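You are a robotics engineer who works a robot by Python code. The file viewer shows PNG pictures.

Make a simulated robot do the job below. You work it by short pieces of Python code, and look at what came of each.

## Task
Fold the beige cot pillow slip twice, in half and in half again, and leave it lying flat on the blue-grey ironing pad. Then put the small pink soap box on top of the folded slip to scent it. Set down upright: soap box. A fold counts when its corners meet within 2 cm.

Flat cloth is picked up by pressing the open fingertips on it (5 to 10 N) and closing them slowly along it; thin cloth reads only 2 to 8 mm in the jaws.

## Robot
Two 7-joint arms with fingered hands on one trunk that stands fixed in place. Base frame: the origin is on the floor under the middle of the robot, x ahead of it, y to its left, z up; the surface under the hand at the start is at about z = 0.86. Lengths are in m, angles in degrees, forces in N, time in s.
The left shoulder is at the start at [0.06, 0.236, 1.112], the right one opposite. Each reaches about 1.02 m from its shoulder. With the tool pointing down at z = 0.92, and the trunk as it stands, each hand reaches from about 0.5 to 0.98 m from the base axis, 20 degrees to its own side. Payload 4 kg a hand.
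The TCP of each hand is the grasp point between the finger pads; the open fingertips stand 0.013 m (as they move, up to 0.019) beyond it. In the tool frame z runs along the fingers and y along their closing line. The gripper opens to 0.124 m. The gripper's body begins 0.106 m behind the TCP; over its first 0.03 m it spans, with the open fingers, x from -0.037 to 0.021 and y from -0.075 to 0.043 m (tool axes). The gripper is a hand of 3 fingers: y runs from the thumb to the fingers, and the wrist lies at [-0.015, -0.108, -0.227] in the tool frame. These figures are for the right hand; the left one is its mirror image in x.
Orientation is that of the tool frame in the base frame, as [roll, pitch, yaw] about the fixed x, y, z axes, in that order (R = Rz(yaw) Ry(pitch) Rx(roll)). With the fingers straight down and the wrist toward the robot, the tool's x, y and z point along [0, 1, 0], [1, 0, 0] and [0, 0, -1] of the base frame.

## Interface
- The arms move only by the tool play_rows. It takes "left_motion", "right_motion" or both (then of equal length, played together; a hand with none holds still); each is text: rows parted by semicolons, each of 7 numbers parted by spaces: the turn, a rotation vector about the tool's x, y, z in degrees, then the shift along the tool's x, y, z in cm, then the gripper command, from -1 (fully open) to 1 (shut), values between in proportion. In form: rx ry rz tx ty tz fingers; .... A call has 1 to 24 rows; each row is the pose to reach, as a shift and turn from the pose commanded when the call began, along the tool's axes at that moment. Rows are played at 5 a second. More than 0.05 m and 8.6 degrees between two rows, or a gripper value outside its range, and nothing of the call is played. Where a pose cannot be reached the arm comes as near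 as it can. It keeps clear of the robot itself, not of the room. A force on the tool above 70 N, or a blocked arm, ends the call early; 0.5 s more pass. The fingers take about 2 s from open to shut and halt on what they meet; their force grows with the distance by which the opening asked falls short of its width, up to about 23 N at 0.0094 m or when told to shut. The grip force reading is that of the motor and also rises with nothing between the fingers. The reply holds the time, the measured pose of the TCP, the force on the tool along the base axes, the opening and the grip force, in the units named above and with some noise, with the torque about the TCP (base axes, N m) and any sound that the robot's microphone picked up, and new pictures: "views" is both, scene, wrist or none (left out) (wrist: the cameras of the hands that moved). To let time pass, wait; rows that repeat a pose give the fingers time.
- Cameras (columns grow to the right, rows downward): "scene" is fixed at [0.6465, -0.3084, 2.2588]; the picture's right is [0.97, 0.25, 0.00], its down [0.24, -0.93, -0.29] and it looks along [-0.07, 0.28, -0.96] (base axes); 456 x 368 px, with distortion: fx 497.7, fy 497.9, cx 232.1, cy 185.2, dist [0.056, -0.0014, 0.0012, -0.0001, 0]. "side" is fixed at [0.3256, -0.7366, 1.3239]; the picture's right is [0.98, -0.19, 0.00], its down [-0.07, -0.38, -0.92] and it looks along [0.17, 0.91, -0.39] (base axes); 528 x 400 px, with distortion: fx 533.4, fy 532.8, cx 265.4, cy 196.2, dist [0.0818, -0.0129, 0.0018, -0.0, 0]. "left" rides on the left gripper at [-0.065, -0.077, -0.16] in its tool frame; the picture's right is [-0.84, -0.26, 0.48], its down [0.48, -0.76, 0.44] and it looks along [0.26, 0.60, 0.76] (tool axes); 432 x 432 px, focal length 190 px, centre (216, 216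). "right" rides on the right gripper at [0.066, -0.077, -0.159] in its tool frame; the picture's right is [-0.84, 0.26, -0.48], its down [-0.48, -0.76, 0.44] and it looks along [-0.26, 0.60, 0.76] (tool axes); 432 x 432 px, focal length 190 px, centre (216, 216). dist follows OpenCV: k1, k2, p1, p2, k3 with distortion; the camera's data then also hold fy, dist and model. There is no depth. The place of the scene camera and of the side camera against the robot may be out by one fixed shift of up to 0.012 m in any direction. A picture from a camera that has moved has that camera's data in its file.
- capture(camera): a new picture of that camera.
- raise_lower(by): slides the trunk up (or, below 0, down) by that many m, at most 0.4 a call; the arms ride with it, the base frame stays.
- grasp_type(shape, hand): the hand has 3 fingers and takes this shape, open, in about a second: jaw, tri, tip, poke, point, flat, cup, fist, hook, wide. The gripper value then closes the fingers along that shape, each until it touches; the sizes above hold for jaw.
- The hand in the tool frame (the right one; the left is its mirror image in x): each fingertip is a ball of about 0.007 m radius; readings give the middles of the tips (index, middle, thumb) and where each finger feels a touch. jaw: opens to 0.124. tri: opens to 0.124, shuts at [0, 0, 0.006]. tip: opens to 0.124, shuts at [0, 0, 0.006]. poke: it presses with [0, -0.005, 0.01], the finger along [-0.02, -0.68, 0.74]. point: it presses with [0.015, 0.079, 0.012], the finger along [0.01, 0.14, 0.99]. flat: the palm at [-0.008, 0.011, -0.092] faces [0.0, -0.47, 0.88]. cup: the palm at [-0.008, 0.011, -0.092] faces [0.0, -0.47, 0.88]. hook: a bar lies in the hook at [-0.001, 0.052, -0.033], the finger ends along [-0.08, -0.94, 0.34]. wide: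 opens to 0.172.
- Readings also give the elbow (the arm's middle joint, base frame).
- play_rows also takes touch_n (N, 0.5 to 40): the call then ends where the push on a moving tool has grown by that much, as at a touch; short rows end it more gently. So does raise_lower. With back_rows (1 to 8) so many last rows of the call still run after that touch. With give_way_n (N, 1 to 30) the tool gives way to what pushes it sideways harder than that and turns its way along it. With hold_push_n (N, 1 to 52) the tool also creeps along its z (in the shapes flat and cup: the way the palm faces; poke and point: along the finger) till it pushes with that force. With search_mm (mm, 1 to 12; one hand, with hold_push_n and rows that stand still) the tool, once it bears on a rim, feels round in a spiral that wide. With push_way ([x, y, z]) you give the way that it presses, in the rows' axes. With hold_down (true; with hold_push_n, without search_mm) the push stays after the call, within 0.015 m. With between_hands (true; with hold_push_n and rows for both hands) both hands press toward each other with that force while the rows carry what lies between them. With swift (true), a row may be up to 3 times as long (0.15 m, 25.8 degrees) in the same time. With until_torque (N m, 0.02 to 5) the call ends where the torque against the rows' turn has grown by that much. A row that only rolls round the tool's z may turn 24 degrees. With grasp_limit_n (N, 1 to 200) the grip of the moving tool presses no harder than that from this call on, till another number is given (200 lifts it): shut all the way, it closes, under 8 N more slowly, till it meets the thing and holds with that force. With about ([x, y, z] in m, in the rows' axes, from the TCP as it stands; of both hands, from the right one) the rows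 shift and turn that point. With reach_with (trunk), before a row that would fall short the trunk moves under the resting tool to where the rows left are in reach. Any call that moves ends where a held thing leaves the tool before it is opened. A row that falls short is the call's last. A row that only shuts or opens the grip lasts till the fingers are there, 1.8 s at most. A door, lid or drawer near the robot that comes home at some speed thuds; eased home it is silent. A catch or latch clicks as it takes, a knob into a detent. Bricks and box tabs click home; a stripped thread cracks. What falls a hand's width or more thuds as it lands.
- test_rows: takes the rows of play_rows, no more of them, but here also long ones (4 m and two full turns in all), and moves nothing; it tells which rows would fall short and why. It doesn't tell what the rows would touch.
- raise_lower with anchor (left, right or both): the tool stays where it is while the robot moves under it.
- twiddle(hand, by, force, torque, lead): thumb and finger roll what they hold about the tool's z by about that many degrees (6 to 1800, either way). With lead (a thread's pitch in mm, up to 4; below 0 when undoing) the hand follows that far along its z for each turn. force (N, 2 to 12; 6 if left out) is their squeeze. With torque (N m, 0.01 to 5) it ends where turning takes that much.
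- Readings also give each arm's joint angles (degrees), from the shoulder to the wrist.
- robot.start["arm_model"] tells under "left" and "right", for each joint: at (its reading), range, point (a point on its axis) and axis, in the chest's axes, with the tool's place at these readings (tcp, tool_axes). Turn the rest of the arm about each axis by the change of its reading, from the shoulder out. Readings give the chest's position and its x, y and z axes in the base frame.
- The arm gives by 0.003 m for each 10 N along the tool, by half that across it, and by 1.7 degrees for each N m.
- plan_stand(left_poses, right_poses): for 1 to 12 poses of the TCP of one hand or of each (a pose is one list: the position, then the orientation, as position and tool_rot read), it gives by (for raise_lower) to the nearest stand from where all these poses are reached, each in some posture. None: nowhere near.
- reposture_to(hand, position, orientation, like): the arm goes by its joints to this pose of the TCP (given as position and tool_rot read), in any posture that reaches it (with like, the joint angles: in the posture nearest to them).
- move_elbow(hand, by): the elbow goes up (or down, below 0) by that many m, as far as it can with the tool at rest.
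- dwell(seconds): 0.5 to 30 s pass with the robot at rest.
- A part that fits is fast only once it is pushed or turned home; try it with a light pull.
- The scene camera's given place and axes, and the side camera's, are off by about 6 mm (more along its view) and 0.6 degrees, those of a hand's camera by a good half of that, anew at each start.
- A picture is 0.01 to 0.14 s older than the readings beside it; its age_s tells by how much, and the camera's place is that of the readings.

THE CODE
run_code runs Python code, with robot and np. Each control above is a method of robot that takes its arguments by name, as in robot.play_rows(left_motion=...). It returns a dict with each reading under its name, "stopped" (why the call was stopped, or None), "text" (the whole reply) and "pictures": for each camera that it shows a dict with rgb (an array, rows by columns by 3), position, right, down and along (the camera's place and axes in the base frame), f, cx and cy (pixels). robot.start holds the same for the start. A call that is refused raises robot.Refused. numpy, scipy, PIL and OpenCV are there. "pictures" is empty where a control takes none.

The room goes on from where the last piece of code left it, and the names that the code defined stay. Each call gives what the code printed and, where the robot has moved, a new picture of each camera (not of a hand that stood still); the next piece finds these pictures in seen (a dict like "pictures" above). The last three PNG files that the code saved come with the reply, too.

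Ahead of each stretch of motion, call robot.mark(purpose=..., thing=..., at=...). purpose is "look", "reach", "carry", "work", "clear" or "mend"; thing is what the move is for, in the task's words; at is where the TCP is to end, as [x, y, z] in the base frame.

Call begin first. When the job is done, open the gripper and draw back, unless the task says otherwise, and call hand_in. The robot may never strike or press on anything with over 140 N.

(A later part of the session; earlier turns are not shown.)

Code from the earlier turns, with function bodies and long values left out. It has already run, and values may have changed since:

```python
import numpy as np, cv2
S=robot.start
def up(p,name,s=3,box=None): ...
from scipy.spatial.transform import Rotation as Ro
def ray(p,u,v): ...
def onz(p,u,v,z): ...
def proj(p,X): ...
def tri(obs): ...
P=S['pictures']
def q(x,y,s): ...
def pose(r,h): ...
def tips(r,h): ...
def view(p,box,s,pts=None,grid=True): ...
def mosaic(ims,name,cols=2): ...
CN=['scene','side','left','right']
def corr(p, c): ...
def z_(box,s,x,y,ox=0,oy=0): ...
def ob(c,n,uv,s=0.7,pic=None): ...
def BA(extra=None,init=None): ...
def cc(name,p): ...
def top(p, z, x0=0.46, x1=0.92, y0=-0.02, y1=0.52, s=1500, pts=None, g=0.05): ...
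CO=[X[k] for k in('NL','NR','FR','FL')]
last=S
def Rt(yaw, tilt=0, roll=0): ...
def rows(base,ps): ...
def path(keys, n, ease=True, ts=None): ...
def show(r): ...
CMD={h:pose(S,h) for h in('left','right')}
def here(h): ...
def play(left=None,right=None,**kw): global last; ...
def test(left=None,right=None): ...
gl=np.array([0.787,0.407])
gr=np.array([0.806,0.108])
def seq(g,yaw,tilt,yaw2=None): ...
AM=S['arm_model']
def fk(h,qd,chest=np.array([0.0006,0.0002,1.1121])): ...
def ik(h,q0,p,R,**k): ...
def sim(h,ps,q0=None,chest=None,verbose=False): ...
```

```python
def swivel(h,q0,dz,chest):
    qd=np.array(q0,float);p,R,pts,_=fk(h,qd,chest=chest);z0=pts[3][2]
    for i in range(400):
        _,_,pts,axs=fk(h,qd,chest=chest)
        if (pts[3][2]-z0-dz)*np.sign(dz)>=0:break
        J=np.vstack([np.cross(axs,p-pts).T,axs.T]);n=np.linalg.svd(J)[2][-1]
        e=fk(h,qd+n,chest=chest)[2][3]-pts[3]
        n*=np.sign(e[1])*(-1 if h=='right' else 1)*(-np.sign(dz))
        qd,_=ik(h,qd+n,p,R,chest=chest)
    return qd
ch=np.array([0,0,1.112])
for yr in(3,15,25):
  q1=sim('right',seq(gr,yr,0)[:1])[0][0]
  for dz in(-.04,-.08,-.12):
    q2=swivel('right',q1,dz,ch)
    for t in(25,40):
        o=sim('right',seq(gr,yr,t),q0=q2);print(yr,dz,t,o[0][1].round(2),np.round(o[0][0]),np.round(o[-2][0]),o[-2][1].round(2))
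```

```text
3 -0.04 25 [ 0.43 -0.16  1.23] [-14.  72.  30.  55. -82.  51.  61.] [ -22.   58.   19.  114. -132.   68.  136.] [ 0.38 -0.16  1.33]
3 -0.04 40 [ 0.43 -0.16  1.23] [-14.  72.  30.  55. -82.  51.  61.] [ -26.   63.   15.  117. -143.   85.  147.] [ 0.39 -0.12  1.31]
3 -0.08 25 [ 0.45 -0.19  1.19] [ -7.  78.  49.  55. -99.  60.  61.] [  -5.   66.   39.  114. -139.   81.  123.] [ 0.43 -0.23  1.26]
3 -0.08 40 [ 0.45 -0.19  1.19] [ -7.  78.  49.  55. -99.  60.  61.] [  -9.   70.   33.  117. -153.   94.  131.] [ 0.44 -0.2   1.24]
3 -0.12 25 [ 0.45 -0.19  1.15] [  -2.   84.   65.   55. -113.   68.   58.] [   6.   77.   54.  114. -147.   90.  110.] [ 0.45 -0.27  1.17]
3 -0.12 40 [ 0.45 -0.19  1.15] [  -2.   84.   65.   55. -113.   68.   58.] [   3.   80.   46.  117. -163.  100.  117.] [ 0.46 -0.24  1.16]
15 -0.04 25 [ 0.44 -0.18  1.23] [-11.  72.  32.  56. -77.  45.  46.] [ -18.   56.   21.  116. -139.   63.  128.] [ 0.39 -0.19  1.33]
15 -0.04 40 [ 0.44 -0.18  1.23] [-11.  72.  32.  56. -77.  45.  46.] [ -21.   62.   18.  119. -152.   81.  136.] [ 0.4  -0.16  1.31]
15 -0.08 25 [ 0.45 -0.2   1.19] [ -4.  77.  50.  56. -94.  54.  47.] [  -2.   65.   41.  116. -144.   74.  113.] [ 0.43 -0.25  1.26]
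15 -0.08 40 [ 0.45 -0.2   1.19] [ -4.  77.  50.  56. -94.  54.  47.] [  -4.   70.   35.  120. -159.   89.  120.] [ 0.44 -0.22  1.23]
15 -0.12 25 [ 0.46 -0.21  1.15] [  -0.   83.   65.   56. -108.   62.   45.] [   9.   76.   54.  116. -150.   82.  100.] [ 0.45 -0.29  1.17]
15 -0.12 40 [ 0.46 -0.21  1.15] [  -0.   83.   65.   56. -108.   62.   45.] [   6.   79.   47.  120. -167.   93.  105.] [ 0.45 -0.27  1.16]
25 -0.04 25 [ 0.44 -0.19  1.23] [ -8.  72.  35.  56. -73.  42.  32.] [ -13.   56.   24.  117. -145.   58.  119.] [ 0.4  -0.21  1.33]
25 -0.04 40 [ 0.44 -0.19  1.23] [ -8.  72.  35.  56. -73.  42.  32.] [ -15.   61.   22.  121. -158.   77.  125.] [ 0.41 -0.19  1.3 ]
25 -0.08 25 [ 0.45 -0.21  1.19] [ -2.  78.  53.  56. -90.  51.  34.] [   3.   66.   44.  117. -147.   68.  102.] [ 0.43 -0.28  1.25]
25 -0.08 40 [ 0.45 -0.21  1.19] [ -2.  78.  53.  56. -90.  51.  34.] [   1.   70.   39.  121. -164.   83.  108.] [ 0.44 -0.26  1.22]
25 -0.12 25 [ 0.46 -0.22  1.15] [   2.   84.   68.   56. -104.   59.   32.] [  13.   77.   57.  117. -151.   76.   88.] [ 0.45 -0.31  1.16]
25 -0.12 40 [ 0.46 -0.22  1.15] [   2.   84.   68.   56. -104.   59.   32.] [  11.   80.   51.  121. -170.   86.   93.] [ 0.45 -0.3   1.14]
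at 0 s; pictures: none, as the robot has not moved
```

```python
robot.mark(purpose='reach',thing='far corners of the beige cot pillow slip',at=[0.806,0.108,0.925])
pl=path([here('left'),([*gl,0.925],Rt(3),.32)],14);pr=path([here('right'),([*gr,0.925],Rt(3),.32)],14)
r=play(pl,pr)
print(r['text'])
```

```text
t 4.1 stopped None
left [0.7855, 0.407, 0.9255] [179.9, 0.2, 93.0] F [-0.5, 0.9, -1.5] w 0.0423 gf 0.0 
    tips [[-0.0088, 0.0281, 0.0048], [0.009, 0.0277, 0.0048], [0.0003, -0.029, 0.0067]] q [17.8, 42.6, 6.0, 79.6, -37.5, 19.6, 12.6] elb [0.3429, 0.4073, 1.3315]
right [0.8051, 0.1079, 0.9252] [-179.9, 0.0, 92.9] F [0.7, -0.1, -0.1] w 0.0437 gf 0.1 
    tips [[0.0083, 0.028, 0.0047], [-0.009, 0.0278, 0.0052], [-0.0005, -0.0289, 0.0075]] q [-29.8, 68.4, -7.2, 56.9, -43.5, 35.4, 51.1] elb [0.3961, -0.0985, 1.281]
time_s: 4.1
left_position: [0.7855, 0.407, 0.9255]
left_tool_rot: [179.9, 0.2, 93.0]
left_contact_force: [-0.5, 0.9, -1.5]
left_torque: [0.0, 0.03, 0.04]
left_width: 0.0423
left_grasp_force: 0.0
left_shape: jaw
left_fingertips: [[-0.0088, 0.0281, 0.0048], [0.009, 0.0277, 0.0048], [0.0003, -0.029, 0.0067]]
left_joint angles: [17.8, 42.6, 6.0, 79.6, -37.5, 19.6, 12.6]
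left_elbow: [0.3429, 0.4073, 1.3315]
right_position: [0.8051, 0.1079, 0.9252]
right_tool_rot: [-179.9, 0.0, 92.9]
right_contact_force: [0.7, -0.1, -0.1]
right_torque: [0.02, 0.0, 0.04]
right_width: 0.0437
right_grasp_force: 0.1
right_shape: jaw
right_fingertips: [[0.0083, 0.028, 0.0047], [-0.009, 0.0278, 0.0052], [-0.0005, -0.0289, 0.0075]]
right_joint angles: [-29.8, 68.4, -7.2, 56.9, -43.5, 35.4, 51.1]
right_elbow: [0.3961, -0.0985, 1.281]
left joints allow a turn about the tool's z of: [80.0, -110.0]
right joints allow a turn about the tool's z of: [40.0, -70.0]
trunk travel left (down, up): [-0.475, 0.115]
chest position: [0.0025, 0.0014, 1.1118]
chest axes: [[1.0, 0.0, -0.0029], [0.0, 1.0, -0.0012], [0.0029, 0.0012, 1.0]]
at 4 s; pictures: scene, right, left, side
```

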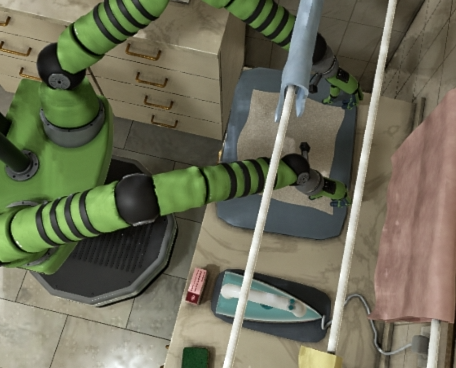

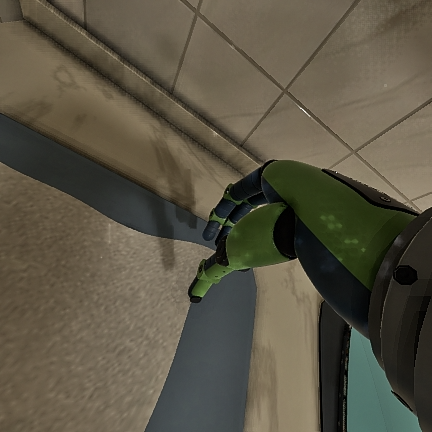

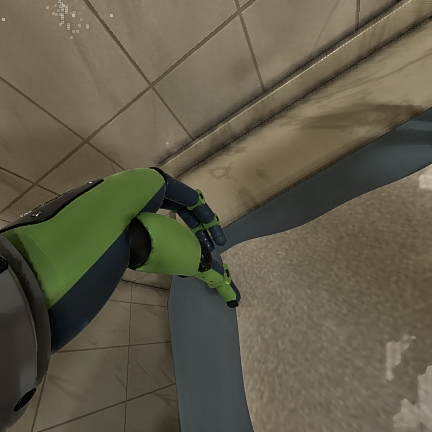

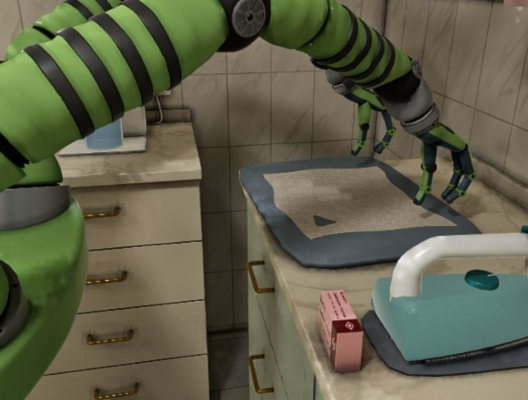

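```python
Z=0.8706
def both(pts=None,z=Z):
    return {n:cc(n,seen[n]) for n in seen}
V=both()
TT=np.vstack([tips(last,'left'),tips(last,'right')]);print(TT)
mosaic([top(V['left'],Z,.72,.88,.32,.48,4000,list(TT)+CO,.02),top(V['right'],Z,.72,.88,.04,.20,4000,list(TT)+CO,.02),
 view(V['left'],(170,190,290,310),5.3,TT),view(V['right'],(150,190,270,310),5.3,TT)],'a.png')
view(V['side'],(330,110,490,240),6,TT).save('b.png')
for t in (25,40):
    test(seq(gl,3,t),seq(gr,3,t))
    o=sim('right',seq(gr,3,t));print(o[-2])
```

```text
[[0.814  0.3997 0.9208]
 [0.8127 0.4174 0.9207]
 [0.7565 0.4058 0.9187]
 [0.8326 0.1176 0.9205]
 [0.8333 0.1003 0.92  ]
 [0.7762 0.1059 0.9178]]
left hand would fall short: row 10 (row 10: the arm would meet the other arm; short by 0.022 m and 2.0 degrees; another posture of the arm reaches the last pose; with reach_with the robot looks for a place from which the rows are in reach)
left fingertips at the last pose, as now bent (base frame): [[0.574, 0.4, 0.959], [0.573, 0.417, 0.959], [0.523, 0.405, 0.933]]
right fingertips at the last pose, as now bent (base frame): [[0.593, 0.117, 0.959], [0.594, 0.1, 0.959], [0.543, 0.106, 0.932]]
(array([-94.0882,  97.9791, -71.1324, 114.86  , -29.9498, -19.7584,
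       106.0329]), array([0.0701, 0.1583, 1.1837]), array([0.4135, 0.0871, 1.0554]))
left hand would fall short: row 8 (row 8: the arm would meet the other arm; short by 0.014 m and 2.0 degrees; another posture of the arm reaches the last pose; with reach_with the robot looks for a place from which the rows are in reach)
left fingertips at the last pose, as now bent (base frame): [[0.571, 0.4, 0.966], [0.57, 0.417, 0.965], [0.528, 0.405, 0.927]]
right fingertips at the last pose, as now bent (base frame): [[0.59, 0.117, 0.966], [0.591, 0.1, 0.966], [0.549, 0.106, 0.927]]
(array([-104.0226,  118.3128,  -74.1635,  117.6496,  -10.9007,  -19.7503,
        108.8051]), array([0.0142, 0.1563, 1.0442]), array([0.3786, 0.0872, 1.0001]))
at 4 s; pictures: scene, side, a.png, b.png
```

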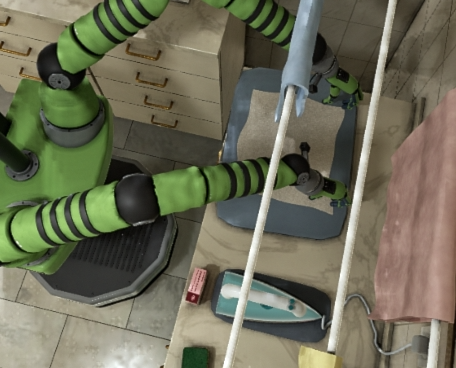

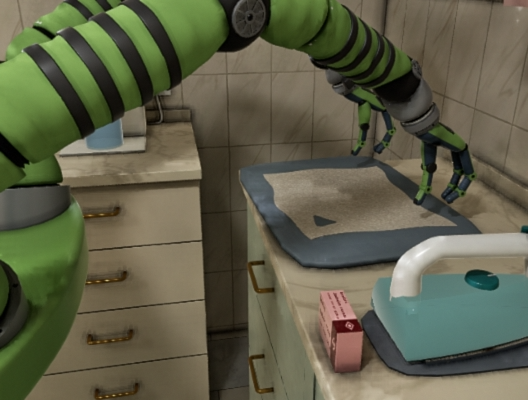

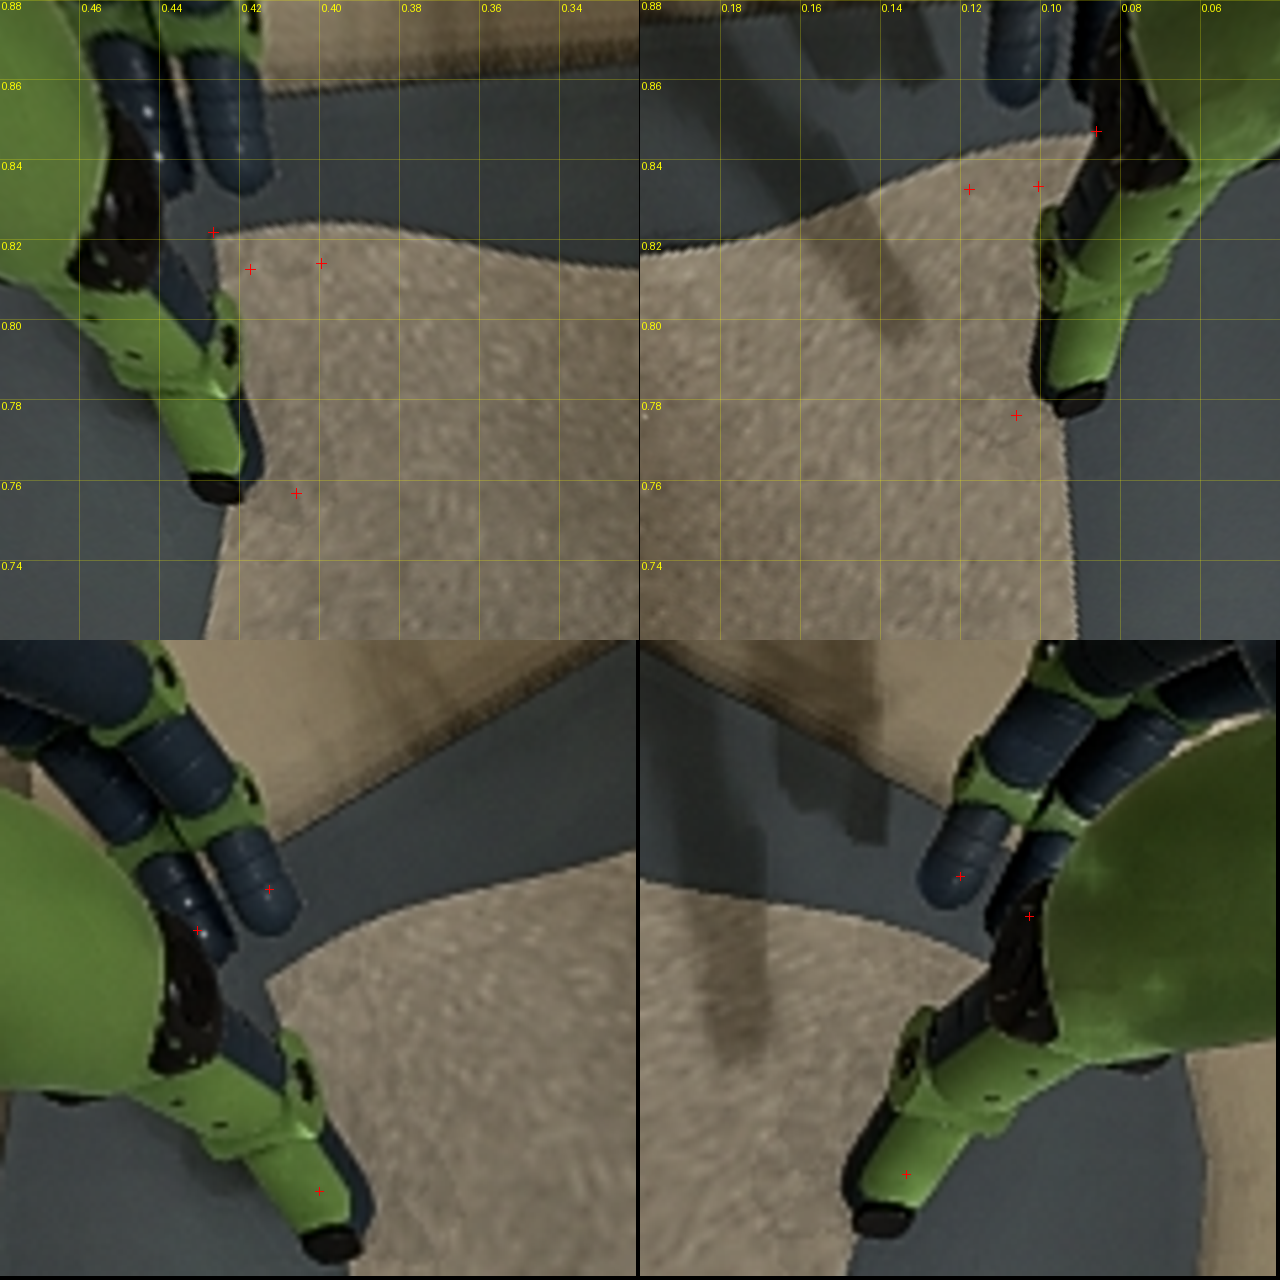

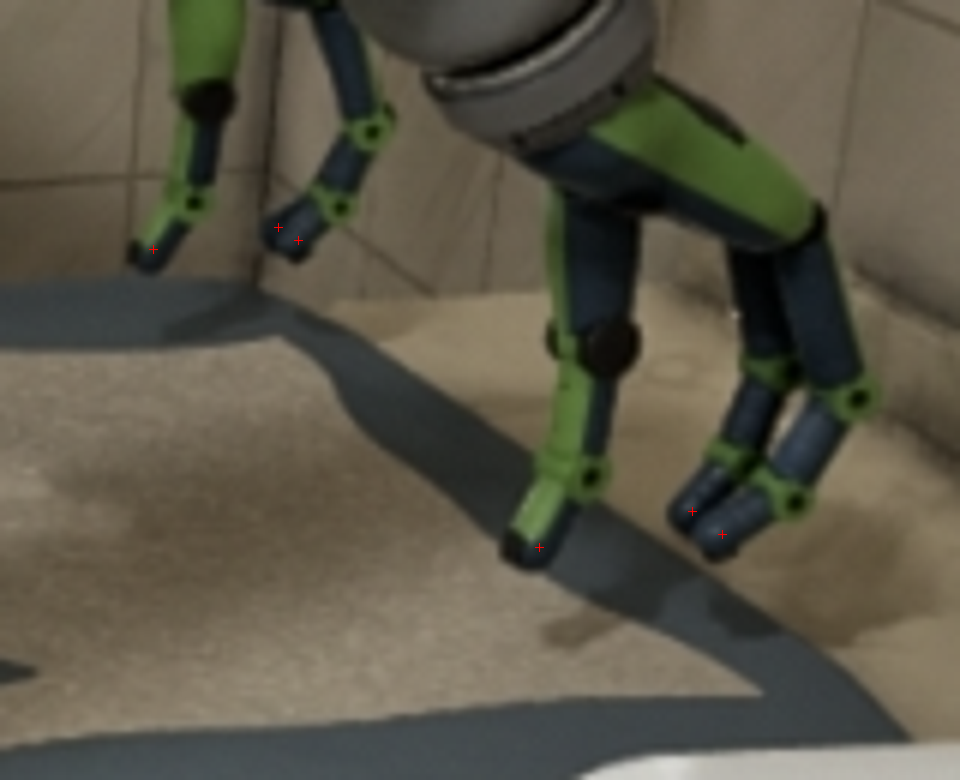

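```python
robot.mark(purpose='reach',thing='far corners of the beige cot pillow slip',at=[0.807,0.108,0.881])
r=robot.move_elbow(hand='right',by=-0.045);last=r;show(r)
gl=np.array([0.788,0.407]);gr=np.array([0.807,0.108])
R1=Rt(3,-2)
def down(g): return [([*g,z],R1,.32) for z in(0.912,0.90,0.892,0.887,0.883,0.880,0.877)]
r=play(down(gl),down(gr),touch_n=4)
print(r['text'])
```

```text
t 5.6 stopped None
left [0.7856, 0.4069, 0.9253] [-180.0, 0.2, 93.0] F [-0.1, 0.2, 0.7] w 0.0423 gf 0.0 
    tips [[-0.0088, 0.0281, 0.0048], [0.009, 0.0277, 0.0048], [0.0003, -0.029, 0.0067]] q [17.9, 42.6, 6.0, 79.6, -37.5, 19.6, 12.5] elb [0.3429, 0.4073, 1.3315]
right [0.8053, 0.1084, 0.9257] [180.0, -0.1, 92.8] F [0.4, 0.2, -0.3] w 0.0437 gf 0.1 
    tips [[0.0083, 0.028, 0.0047], [-0.009, 0.0278, 0.0052], [-0.0005, -0.0289, 0.0075]] q [-13.8, 71.2, 28.4, 56.7, -81.3, 50.1, 62.1] elb [0.4332, -0.1637, 1.2383]
t 8.3 stopped stopped in row 7 (right hand): the force on the tool changed by as much as was asked; the commanded pose now lies on the row's line, as far along as the tool got
left [0.7879, 0.4062, 0.8861] [-177.8, 0.0, 92.8] F [-0.2, 1.0, 2.1] w 0.0424 gf 0.1 
    tips [[-0.0088, 0.0281, 0.0048], [0.009, 0.0277, 0.0048], [0.0003, -0.029, 0.0067]] q [18.1, 46.8, 5.3, 77.2, -37.3, 19.6, 12.0] elb [0.3631, 0.4108, 1.308]
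right [0.8068, 0.1073, 0.8863] [-177.9, -0.3, 92.9] F [-0.3, 0.3, 0.8] w 0.0433 gf 0.1 
    tips [[0.0083, 0.028, 0.0047], [-0.009, 0.0278, 0.0052], [0.0001, -0.0296, 0.0075]] q [-13.4, 74.9, 27.5, 53.9, -79.8, 48.8, 60.5] elb [0.4389, -0.1571, 1.2121]
time_s: 8.3
left_position: [0.7879, 0.4062, 0.8861]
left_tool_rot: [-177.8, 0.0, 92.8]
left_contact_force: [-0.2, 1.0, 2.1]
left_torque: [-0.02, 0.01, -0.02]
left_width: 0.0424
left_grasp_force: 0.1
left_shape: jaw
left_fingertips: [[-0.0088, 0.0281, 0.0048], [0.009, 0.0277, 0.0048], [0.0003, -0.029, 0.0067]]
left_joint angles: [18.1, 46.8, 5.3, 77.2, -37.3, 19.6, 12.0]
left_elbow: [0.3631, 0.4108, 1.308]
right_position: [0.8068, 0.1073, 0.8863]
right_tool_rot: [-177.9, -0.3, 92.9]
right_contact_force: [-0.3, 0.3, 0.8]
right_torque: [0.02, 0.06, 0.05]
right_width: 0.0433
right_grasp_force: 0.1
right_shape: jaw
right_fingertips: [[0.0083, 0.028, 0.0047], [-0.009, 0.0278, 0.0052], [0.0001, -0.0296, 0.0075]]
right_joint angles: [-13.4, 74.9, 27.5, 53.9, -79.8, 48.8, 60.5]
right_elbow: [0.4389, -0.1571, 1.2121]
left joints allow a turn about the tool's z of: [70.0, -110.0]
right joints allow a turn about the tool's z of: [40.0, -70.0]
trunk travel left (down, up): [-0.475, 0.115]
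chest position: [0.0025, 0.0012, 1.1114]
chest axes: [[1.0, 0.0001, -0.0029], [-0.0001, 1.0, -0.0011], [0.0029, 0.0011, 1.0]]
stopped in row 7 (right hand): the force on the tool changed by as much as was asked; the commanded pose now lies on the row's line, as far along as the tool got
at 8 s; pictures: scene, right, left, side
```

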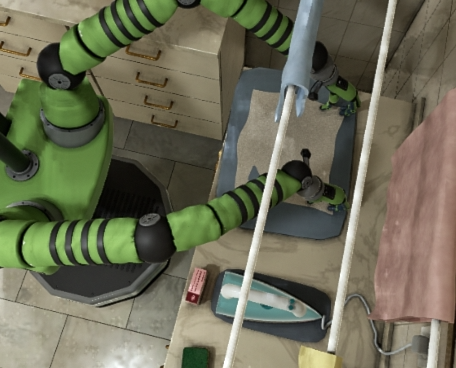

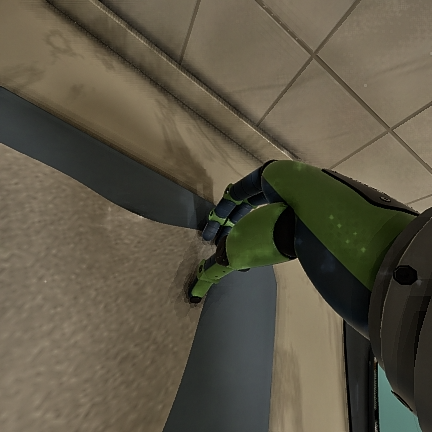

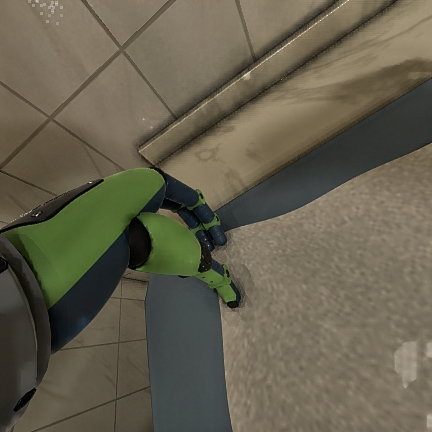

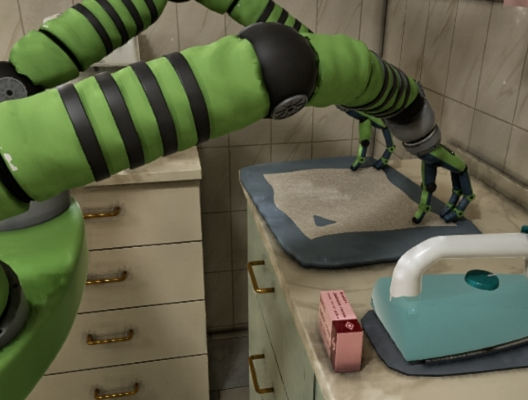

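```python
robot.mark(purpose='work',thing='pinch the far corners of the pillow slip',at=[0.807,0.108,0.882])
gs=[.32]*5+list(np.linspace(.32,1,13)[1:])+[1]*2
pl=[(CMD['left'][0],CMD['left'][1],g) for g in gs];pr=[(CMD['right'][0],CMD['right'][1],g) for g in gs]
r=play(pl,pr,hold_push_n=7,views='both')
print(r['text'])
def look(r=None,name='a.png'):
    pic={n:cc(n,robot.capture(camera=n)['pictures'][n]) for n in CN}
    return pic
V=look()
mosaic([view(V['left'],(150,170,310,330),4),view(V['right'],(130,170,290,330),4)],'a.png')
view(V['side'],(230,110,490,270),5).save('b.png')
```

```text
t 13.1 stopped stopped in row 18 (right hand): the held thing left the tool; the commanded pose is now the measured one
left [0.7873, 0.4062, 0.8862] [-177.8, 0.1, 92.8] F [-0.8, -0.2, 2.6] w 0.0002 gf 22.9 
    tips [[-0.0072, 0.0051, 0.0039], [0.0099, 0.0059, 0.004], [0.0009, -0.001, 0.0057]] q [18.1, 46.7, 5.1, 77.4, -37.2, 19.4, 12.0] elb [0.3631, 0.4108, 1.308]
right [0.8066, 0.1092, 0.8853] [-177.9, -0.3, 92.9] F [0.3, 0.7, 0.6] w 0.0 gf 22.8 
    tips [[0.0081, 0.0053, 0.0029], [-0.0097, 0.0084, 0.0041], [-0.0015, 0.0019, 0.0059]] q [-13.6, 74.8, 27.2, 54.2, -79.8, 48.7, 60.9] elb [0.4369, -0.1568, 1.2167]
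time_s: 13.1
left_position: [0.7873, 0.4062, 0.8862]
left_tool_rot: [-177.8, 0.1, 92.8]
left_contact_force: [-0.8, -0.2, 2.6]
left_mean force: [-1.16, -0.18, 6.61]
left_torque: [0.01, 0.04, 0.01]
left_width: 0.0002
left_grasp_force: 22.9
left_shape: jaw
left_fingertips: [[-0.0072, 0.0051, 0.0039], [0.0099, 0.0059, 0.004], [0.0009, -0.001, 0.0057]]
left_joint angles: [18.1, 46.7, 5.1, 77.4, -37.2, 19.4, 12.0]
left_elbow: [0.3631, 0.4108, 1.308]
right_position: [0.8066, 0.1092, 0.8853]
right_tool_rot: [-177.9, -0.3, 92.9]
right_contact_force: [0.3, 0.7, 0.6]
right_mean force: [-1.28, -0.02, 6.59]
right_torque: [0.02, -0.01, -0.03]
right_width: 0.0
right_grasp_force: 22.8
right_shape: jaw
right_fingertips: [[0.0081, 0.0053, 0.0029], [-0.0097, 0.0084, 0.0041], [-0.0015, 0.0019, 0.0059]]
right_joint angles: [-13.6, 74.8, 27.2, 54.2, -79.8, 48.7, 60.9]
right_elbow: [0.4369, -0.1568, 1.2167]
left joints allow a turn about the tool's z of: [70.0, -110.0]
right joints allow a turn about the tool's z of: [40.0, -70.0]
trunk travel left (down, up): [-0.475, 0.115]
chest position: [0.0024, 0.0012, 1.1113]
chest axes: [[1.0, 0.0, -0.0028], [0.0, 1.0, -0.0011], [0.0028, 0.0011, 1.0]]
stopped in row 18 (right hand): the held thing left the tool; the commanded pose is now the measured one
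at 13 s; pictures: scene, right, left, side, a.png, b.png
```

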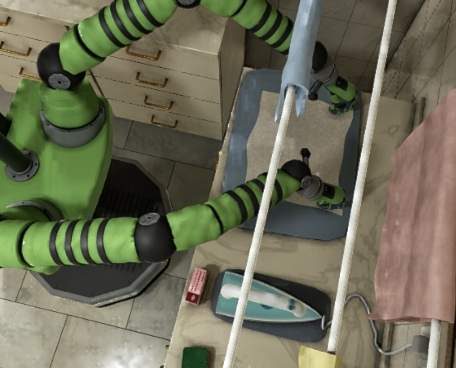

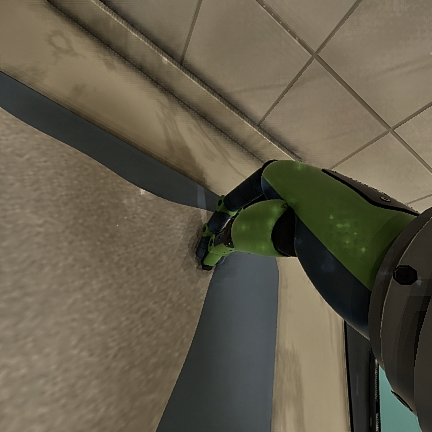

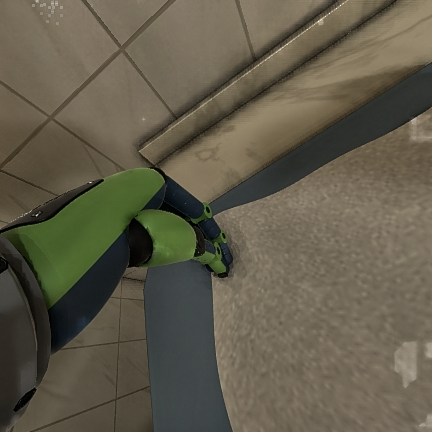

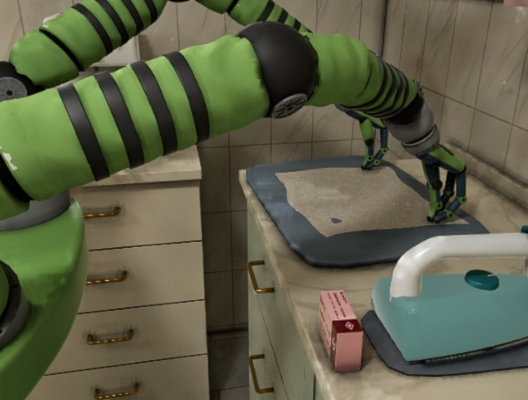

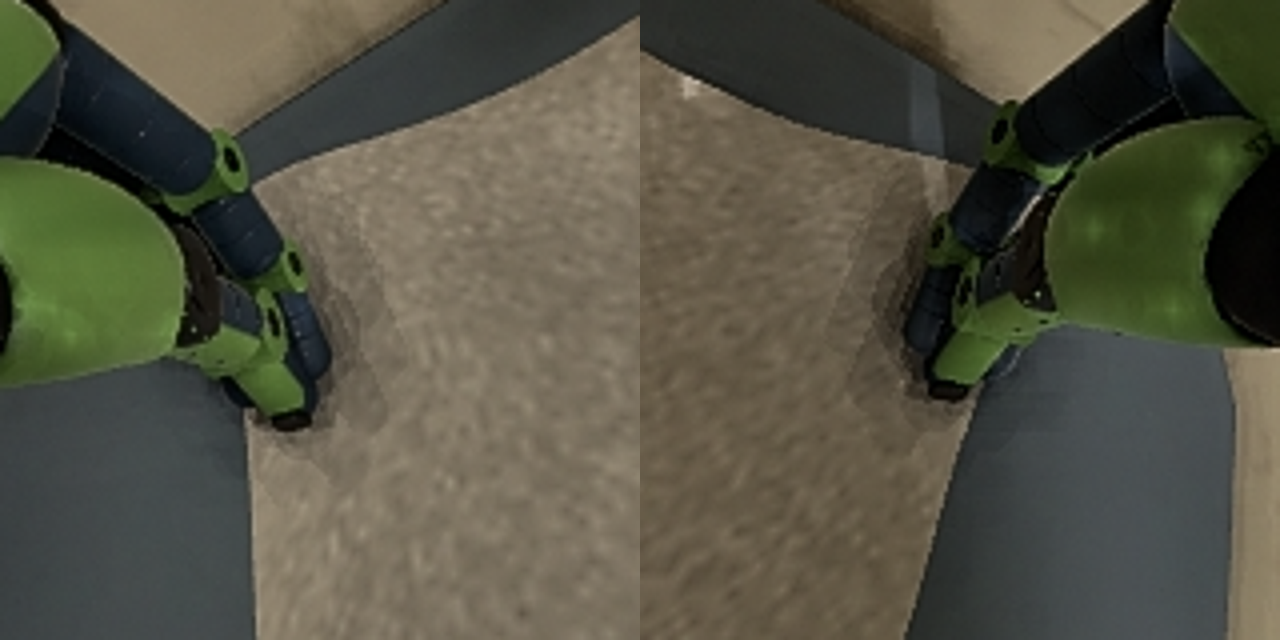

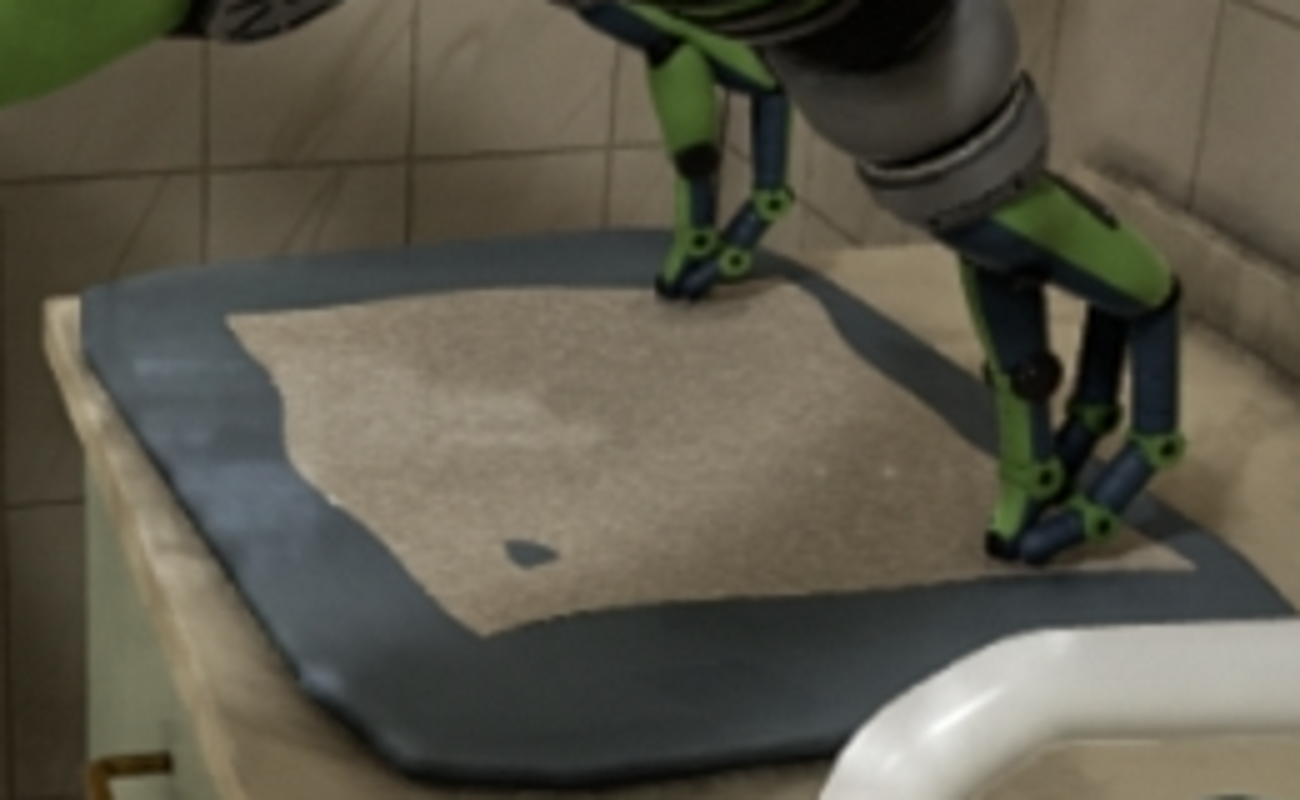

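```python
TT=np.vstack([tips(last,'left'),tips(last,'right')]);print(TT)
mosaic([top(cc('scene',P['scene']),Z,.46,.94,pts=CO),top(V['scene'],Z,.46,.94,pts=CO),top(cc('side',P['side']),Z,.46,.94,pts=CO),top(V['side'],Z,.46,.94,pts=CO)],'a.png')
mosaic([top(V['left'],Z,.70,.92,.28,.50,3000,list(TT)+CO,.02),top(V['right'],Z,.70,.92,.0,.22,3000,list(TT)+CO,.02)],'b.png')
```

```text
[[0.7926 0.3992 0.8821]
 [0.7926 0.4164 0.882 ]
 [0.786  0.407  0.8805]
 [0.8114 0.1176 0.8823]
 [0.8153 0.1    0.8808]
 [0.8084 0.1078 0.8793]]
at 13 s; pictures: a.png, b.png
```

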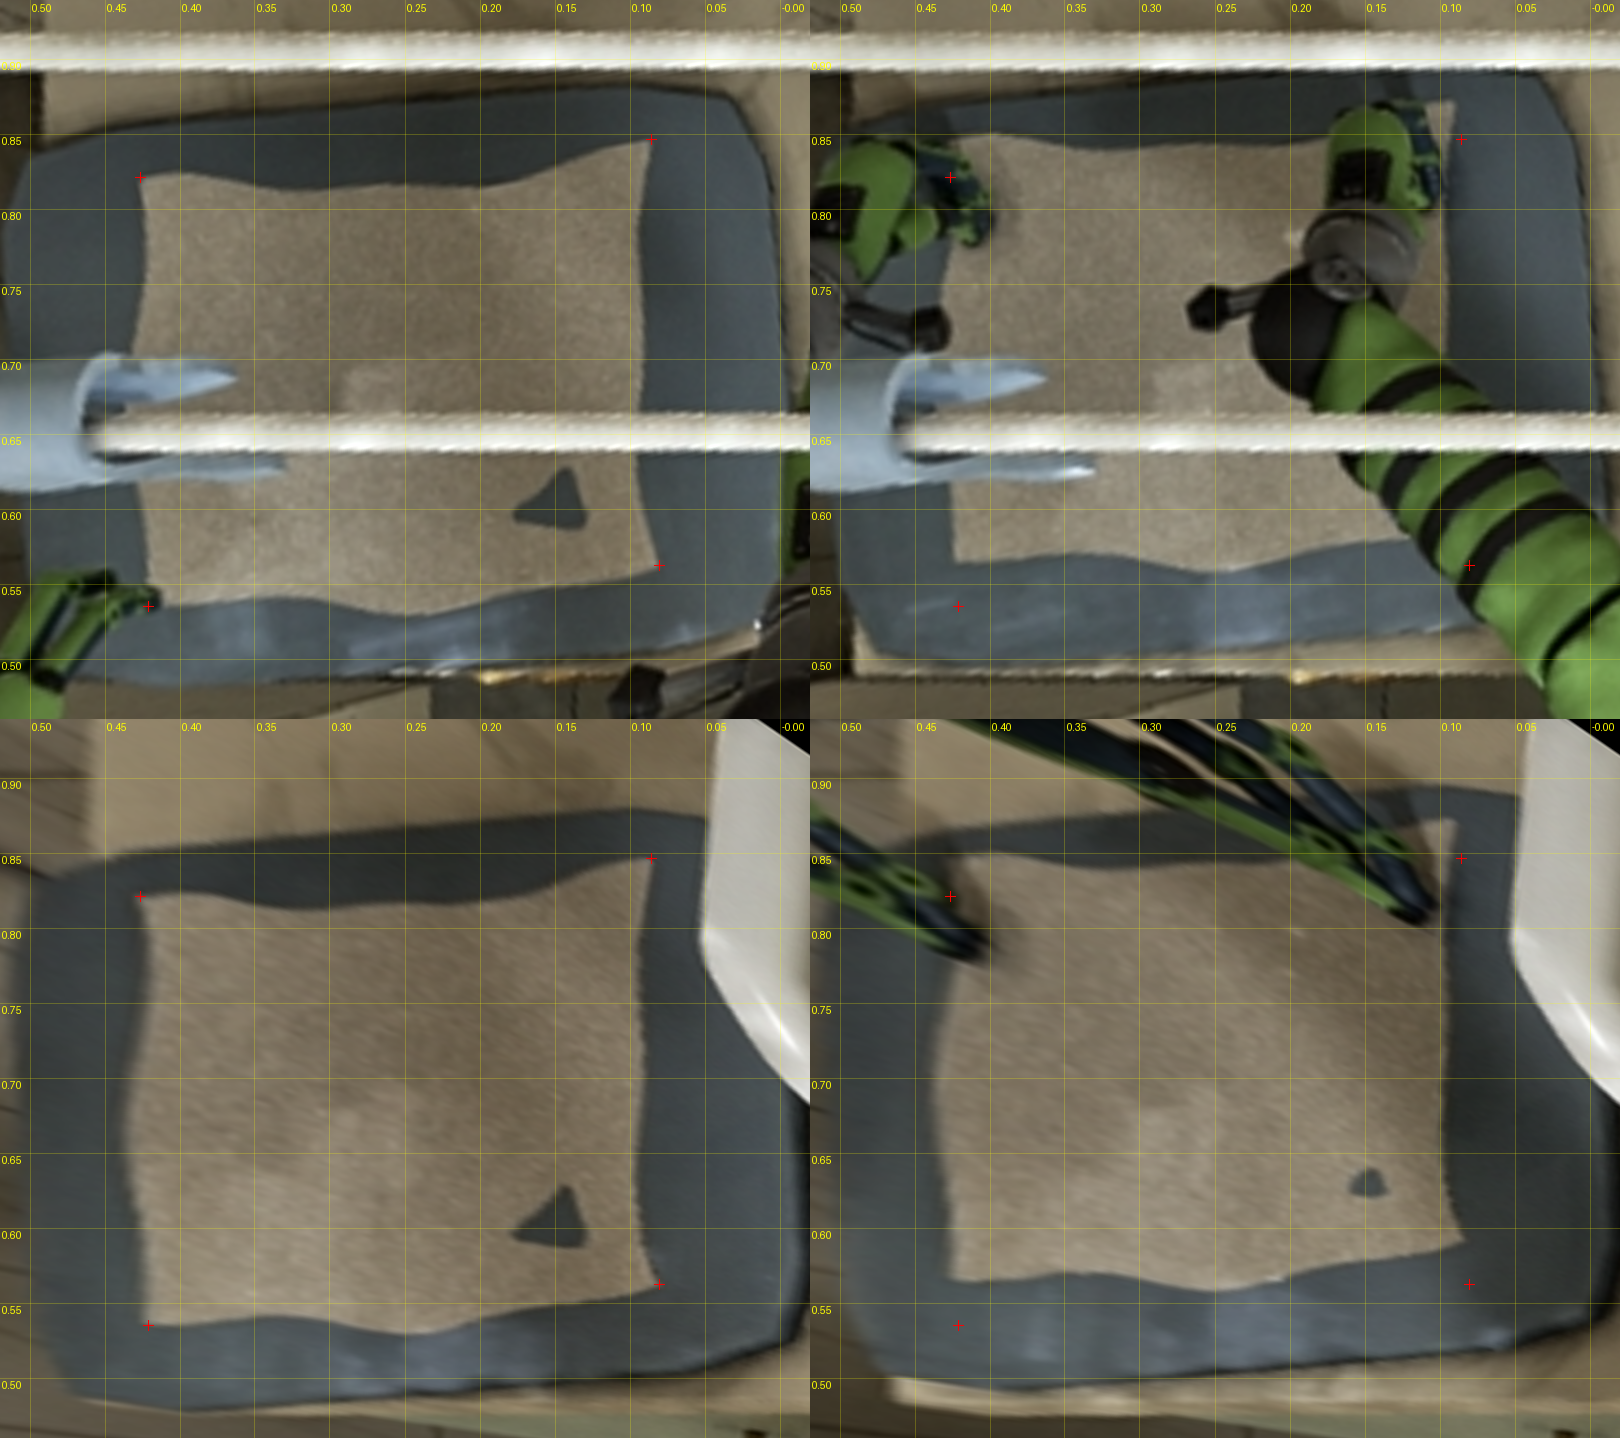

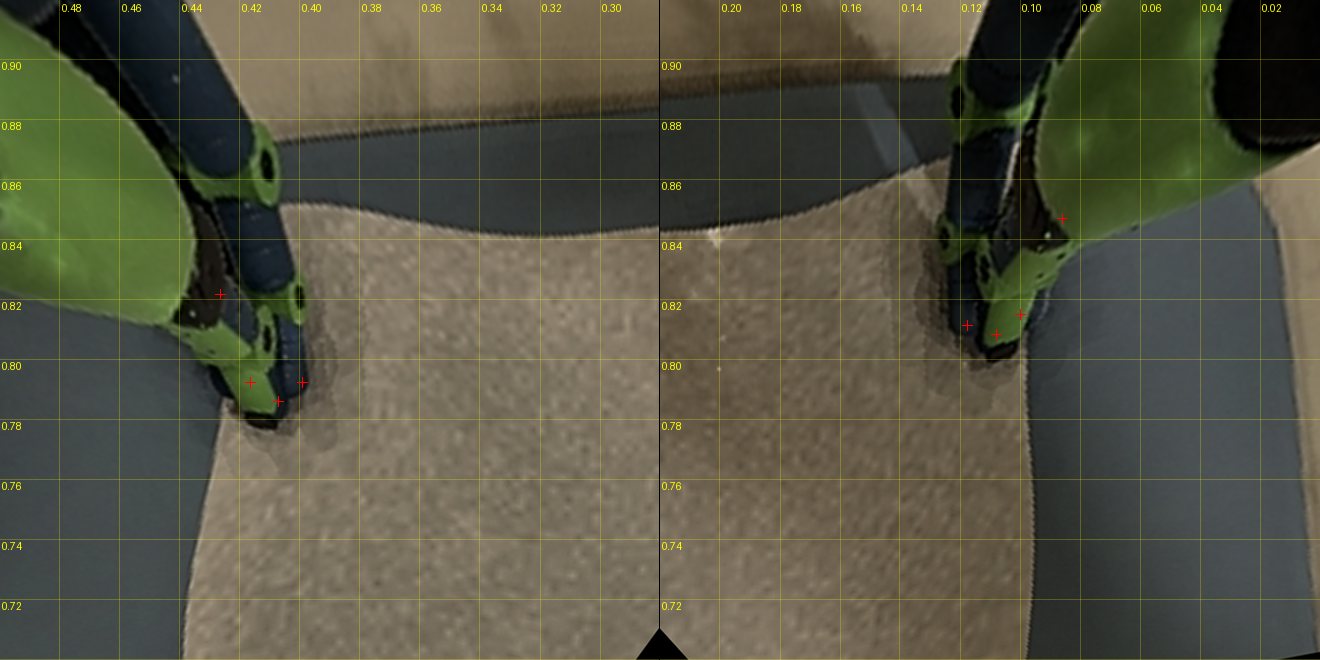

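```python
robot.mark(purpose='mend',thing='far corners of the pillow slip, new wider pinch',at=[0.833,0.116,0.894])
gl=np.array([0.816,0.405]);gr=np.array([0.834,0.116])
def reopen(h,g):
    p,R,_=here(h)
    return path([(p,R,1),(p+[0,0,.009],R,.8),([*(p[:2]+g)/2,0.899],R,.2),([*g,0.894],Rt(3,-2.3),-.29)],7,ts=[0,.25,.6,1],ease=False)
r=play(reopen('left',gl),reopen('right',gr))
V=look()
TT=np.vstack([tips(last,'left'),tips(last,'right')]);print(TT)
mosaic([top(V['left'],Z,.70,.92,.28,.50,3000,list(TT),.02),top(V['right'],Z,.70,.92,.0,.22,3000,list(TT),.02),top(V['scene'],Z,.70,.92,.28,.50,3000,list(TT),.02),top(V['side'],Z,.70,.92,.0,.22,3000,list(TT),.02)],'b.png')
```

```text
t 15.1 stopped None
left [0.8149, 0.4057, 0.8929] [-177.9, 0.2, 93.0] F [-0.2, -0.4, -0.4] w 0.0699 gf 0.0 
    tips [[-0.0079, 0.0425, 0.0055], [0.0088, 0.0428, 0.0048], [0.0005, -0.0415, 0.0059]] q [18.2, 50.2, 7.4, 69.7, -35.9, 24.0, 9.4] elb [0.3747, 0.4066, 1.2884]
right [0.8333, 0.1153, 0.8947] [-177.8, -0.3, 92.9] F [0.3, 0.1, 0.8] w 0.0673 gf 0.1 
    tips [[0.0083, 0.0419, 0.0051], [-0.009, 0.0412, 0.006], [-0.0003, -0.0429, 0.0057]] q [-15.6, 80.5, 29.3, 40.2, -75.8, 51.7, 50.9] elb [0.4399, -0.1287, 1.1845]
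[[0.8575 0.4    0.8859]
 [0.857  0.4167 0.8865]
 [0.7732 0.404  0.8885]
 [0.8745 0.1257 0.888 ]
 [0.8746 0.1084 0.8871]
 [0.7903 0.1128 0.8906]]
at 15 s; pictures: scene, right, left, side, b.png
```

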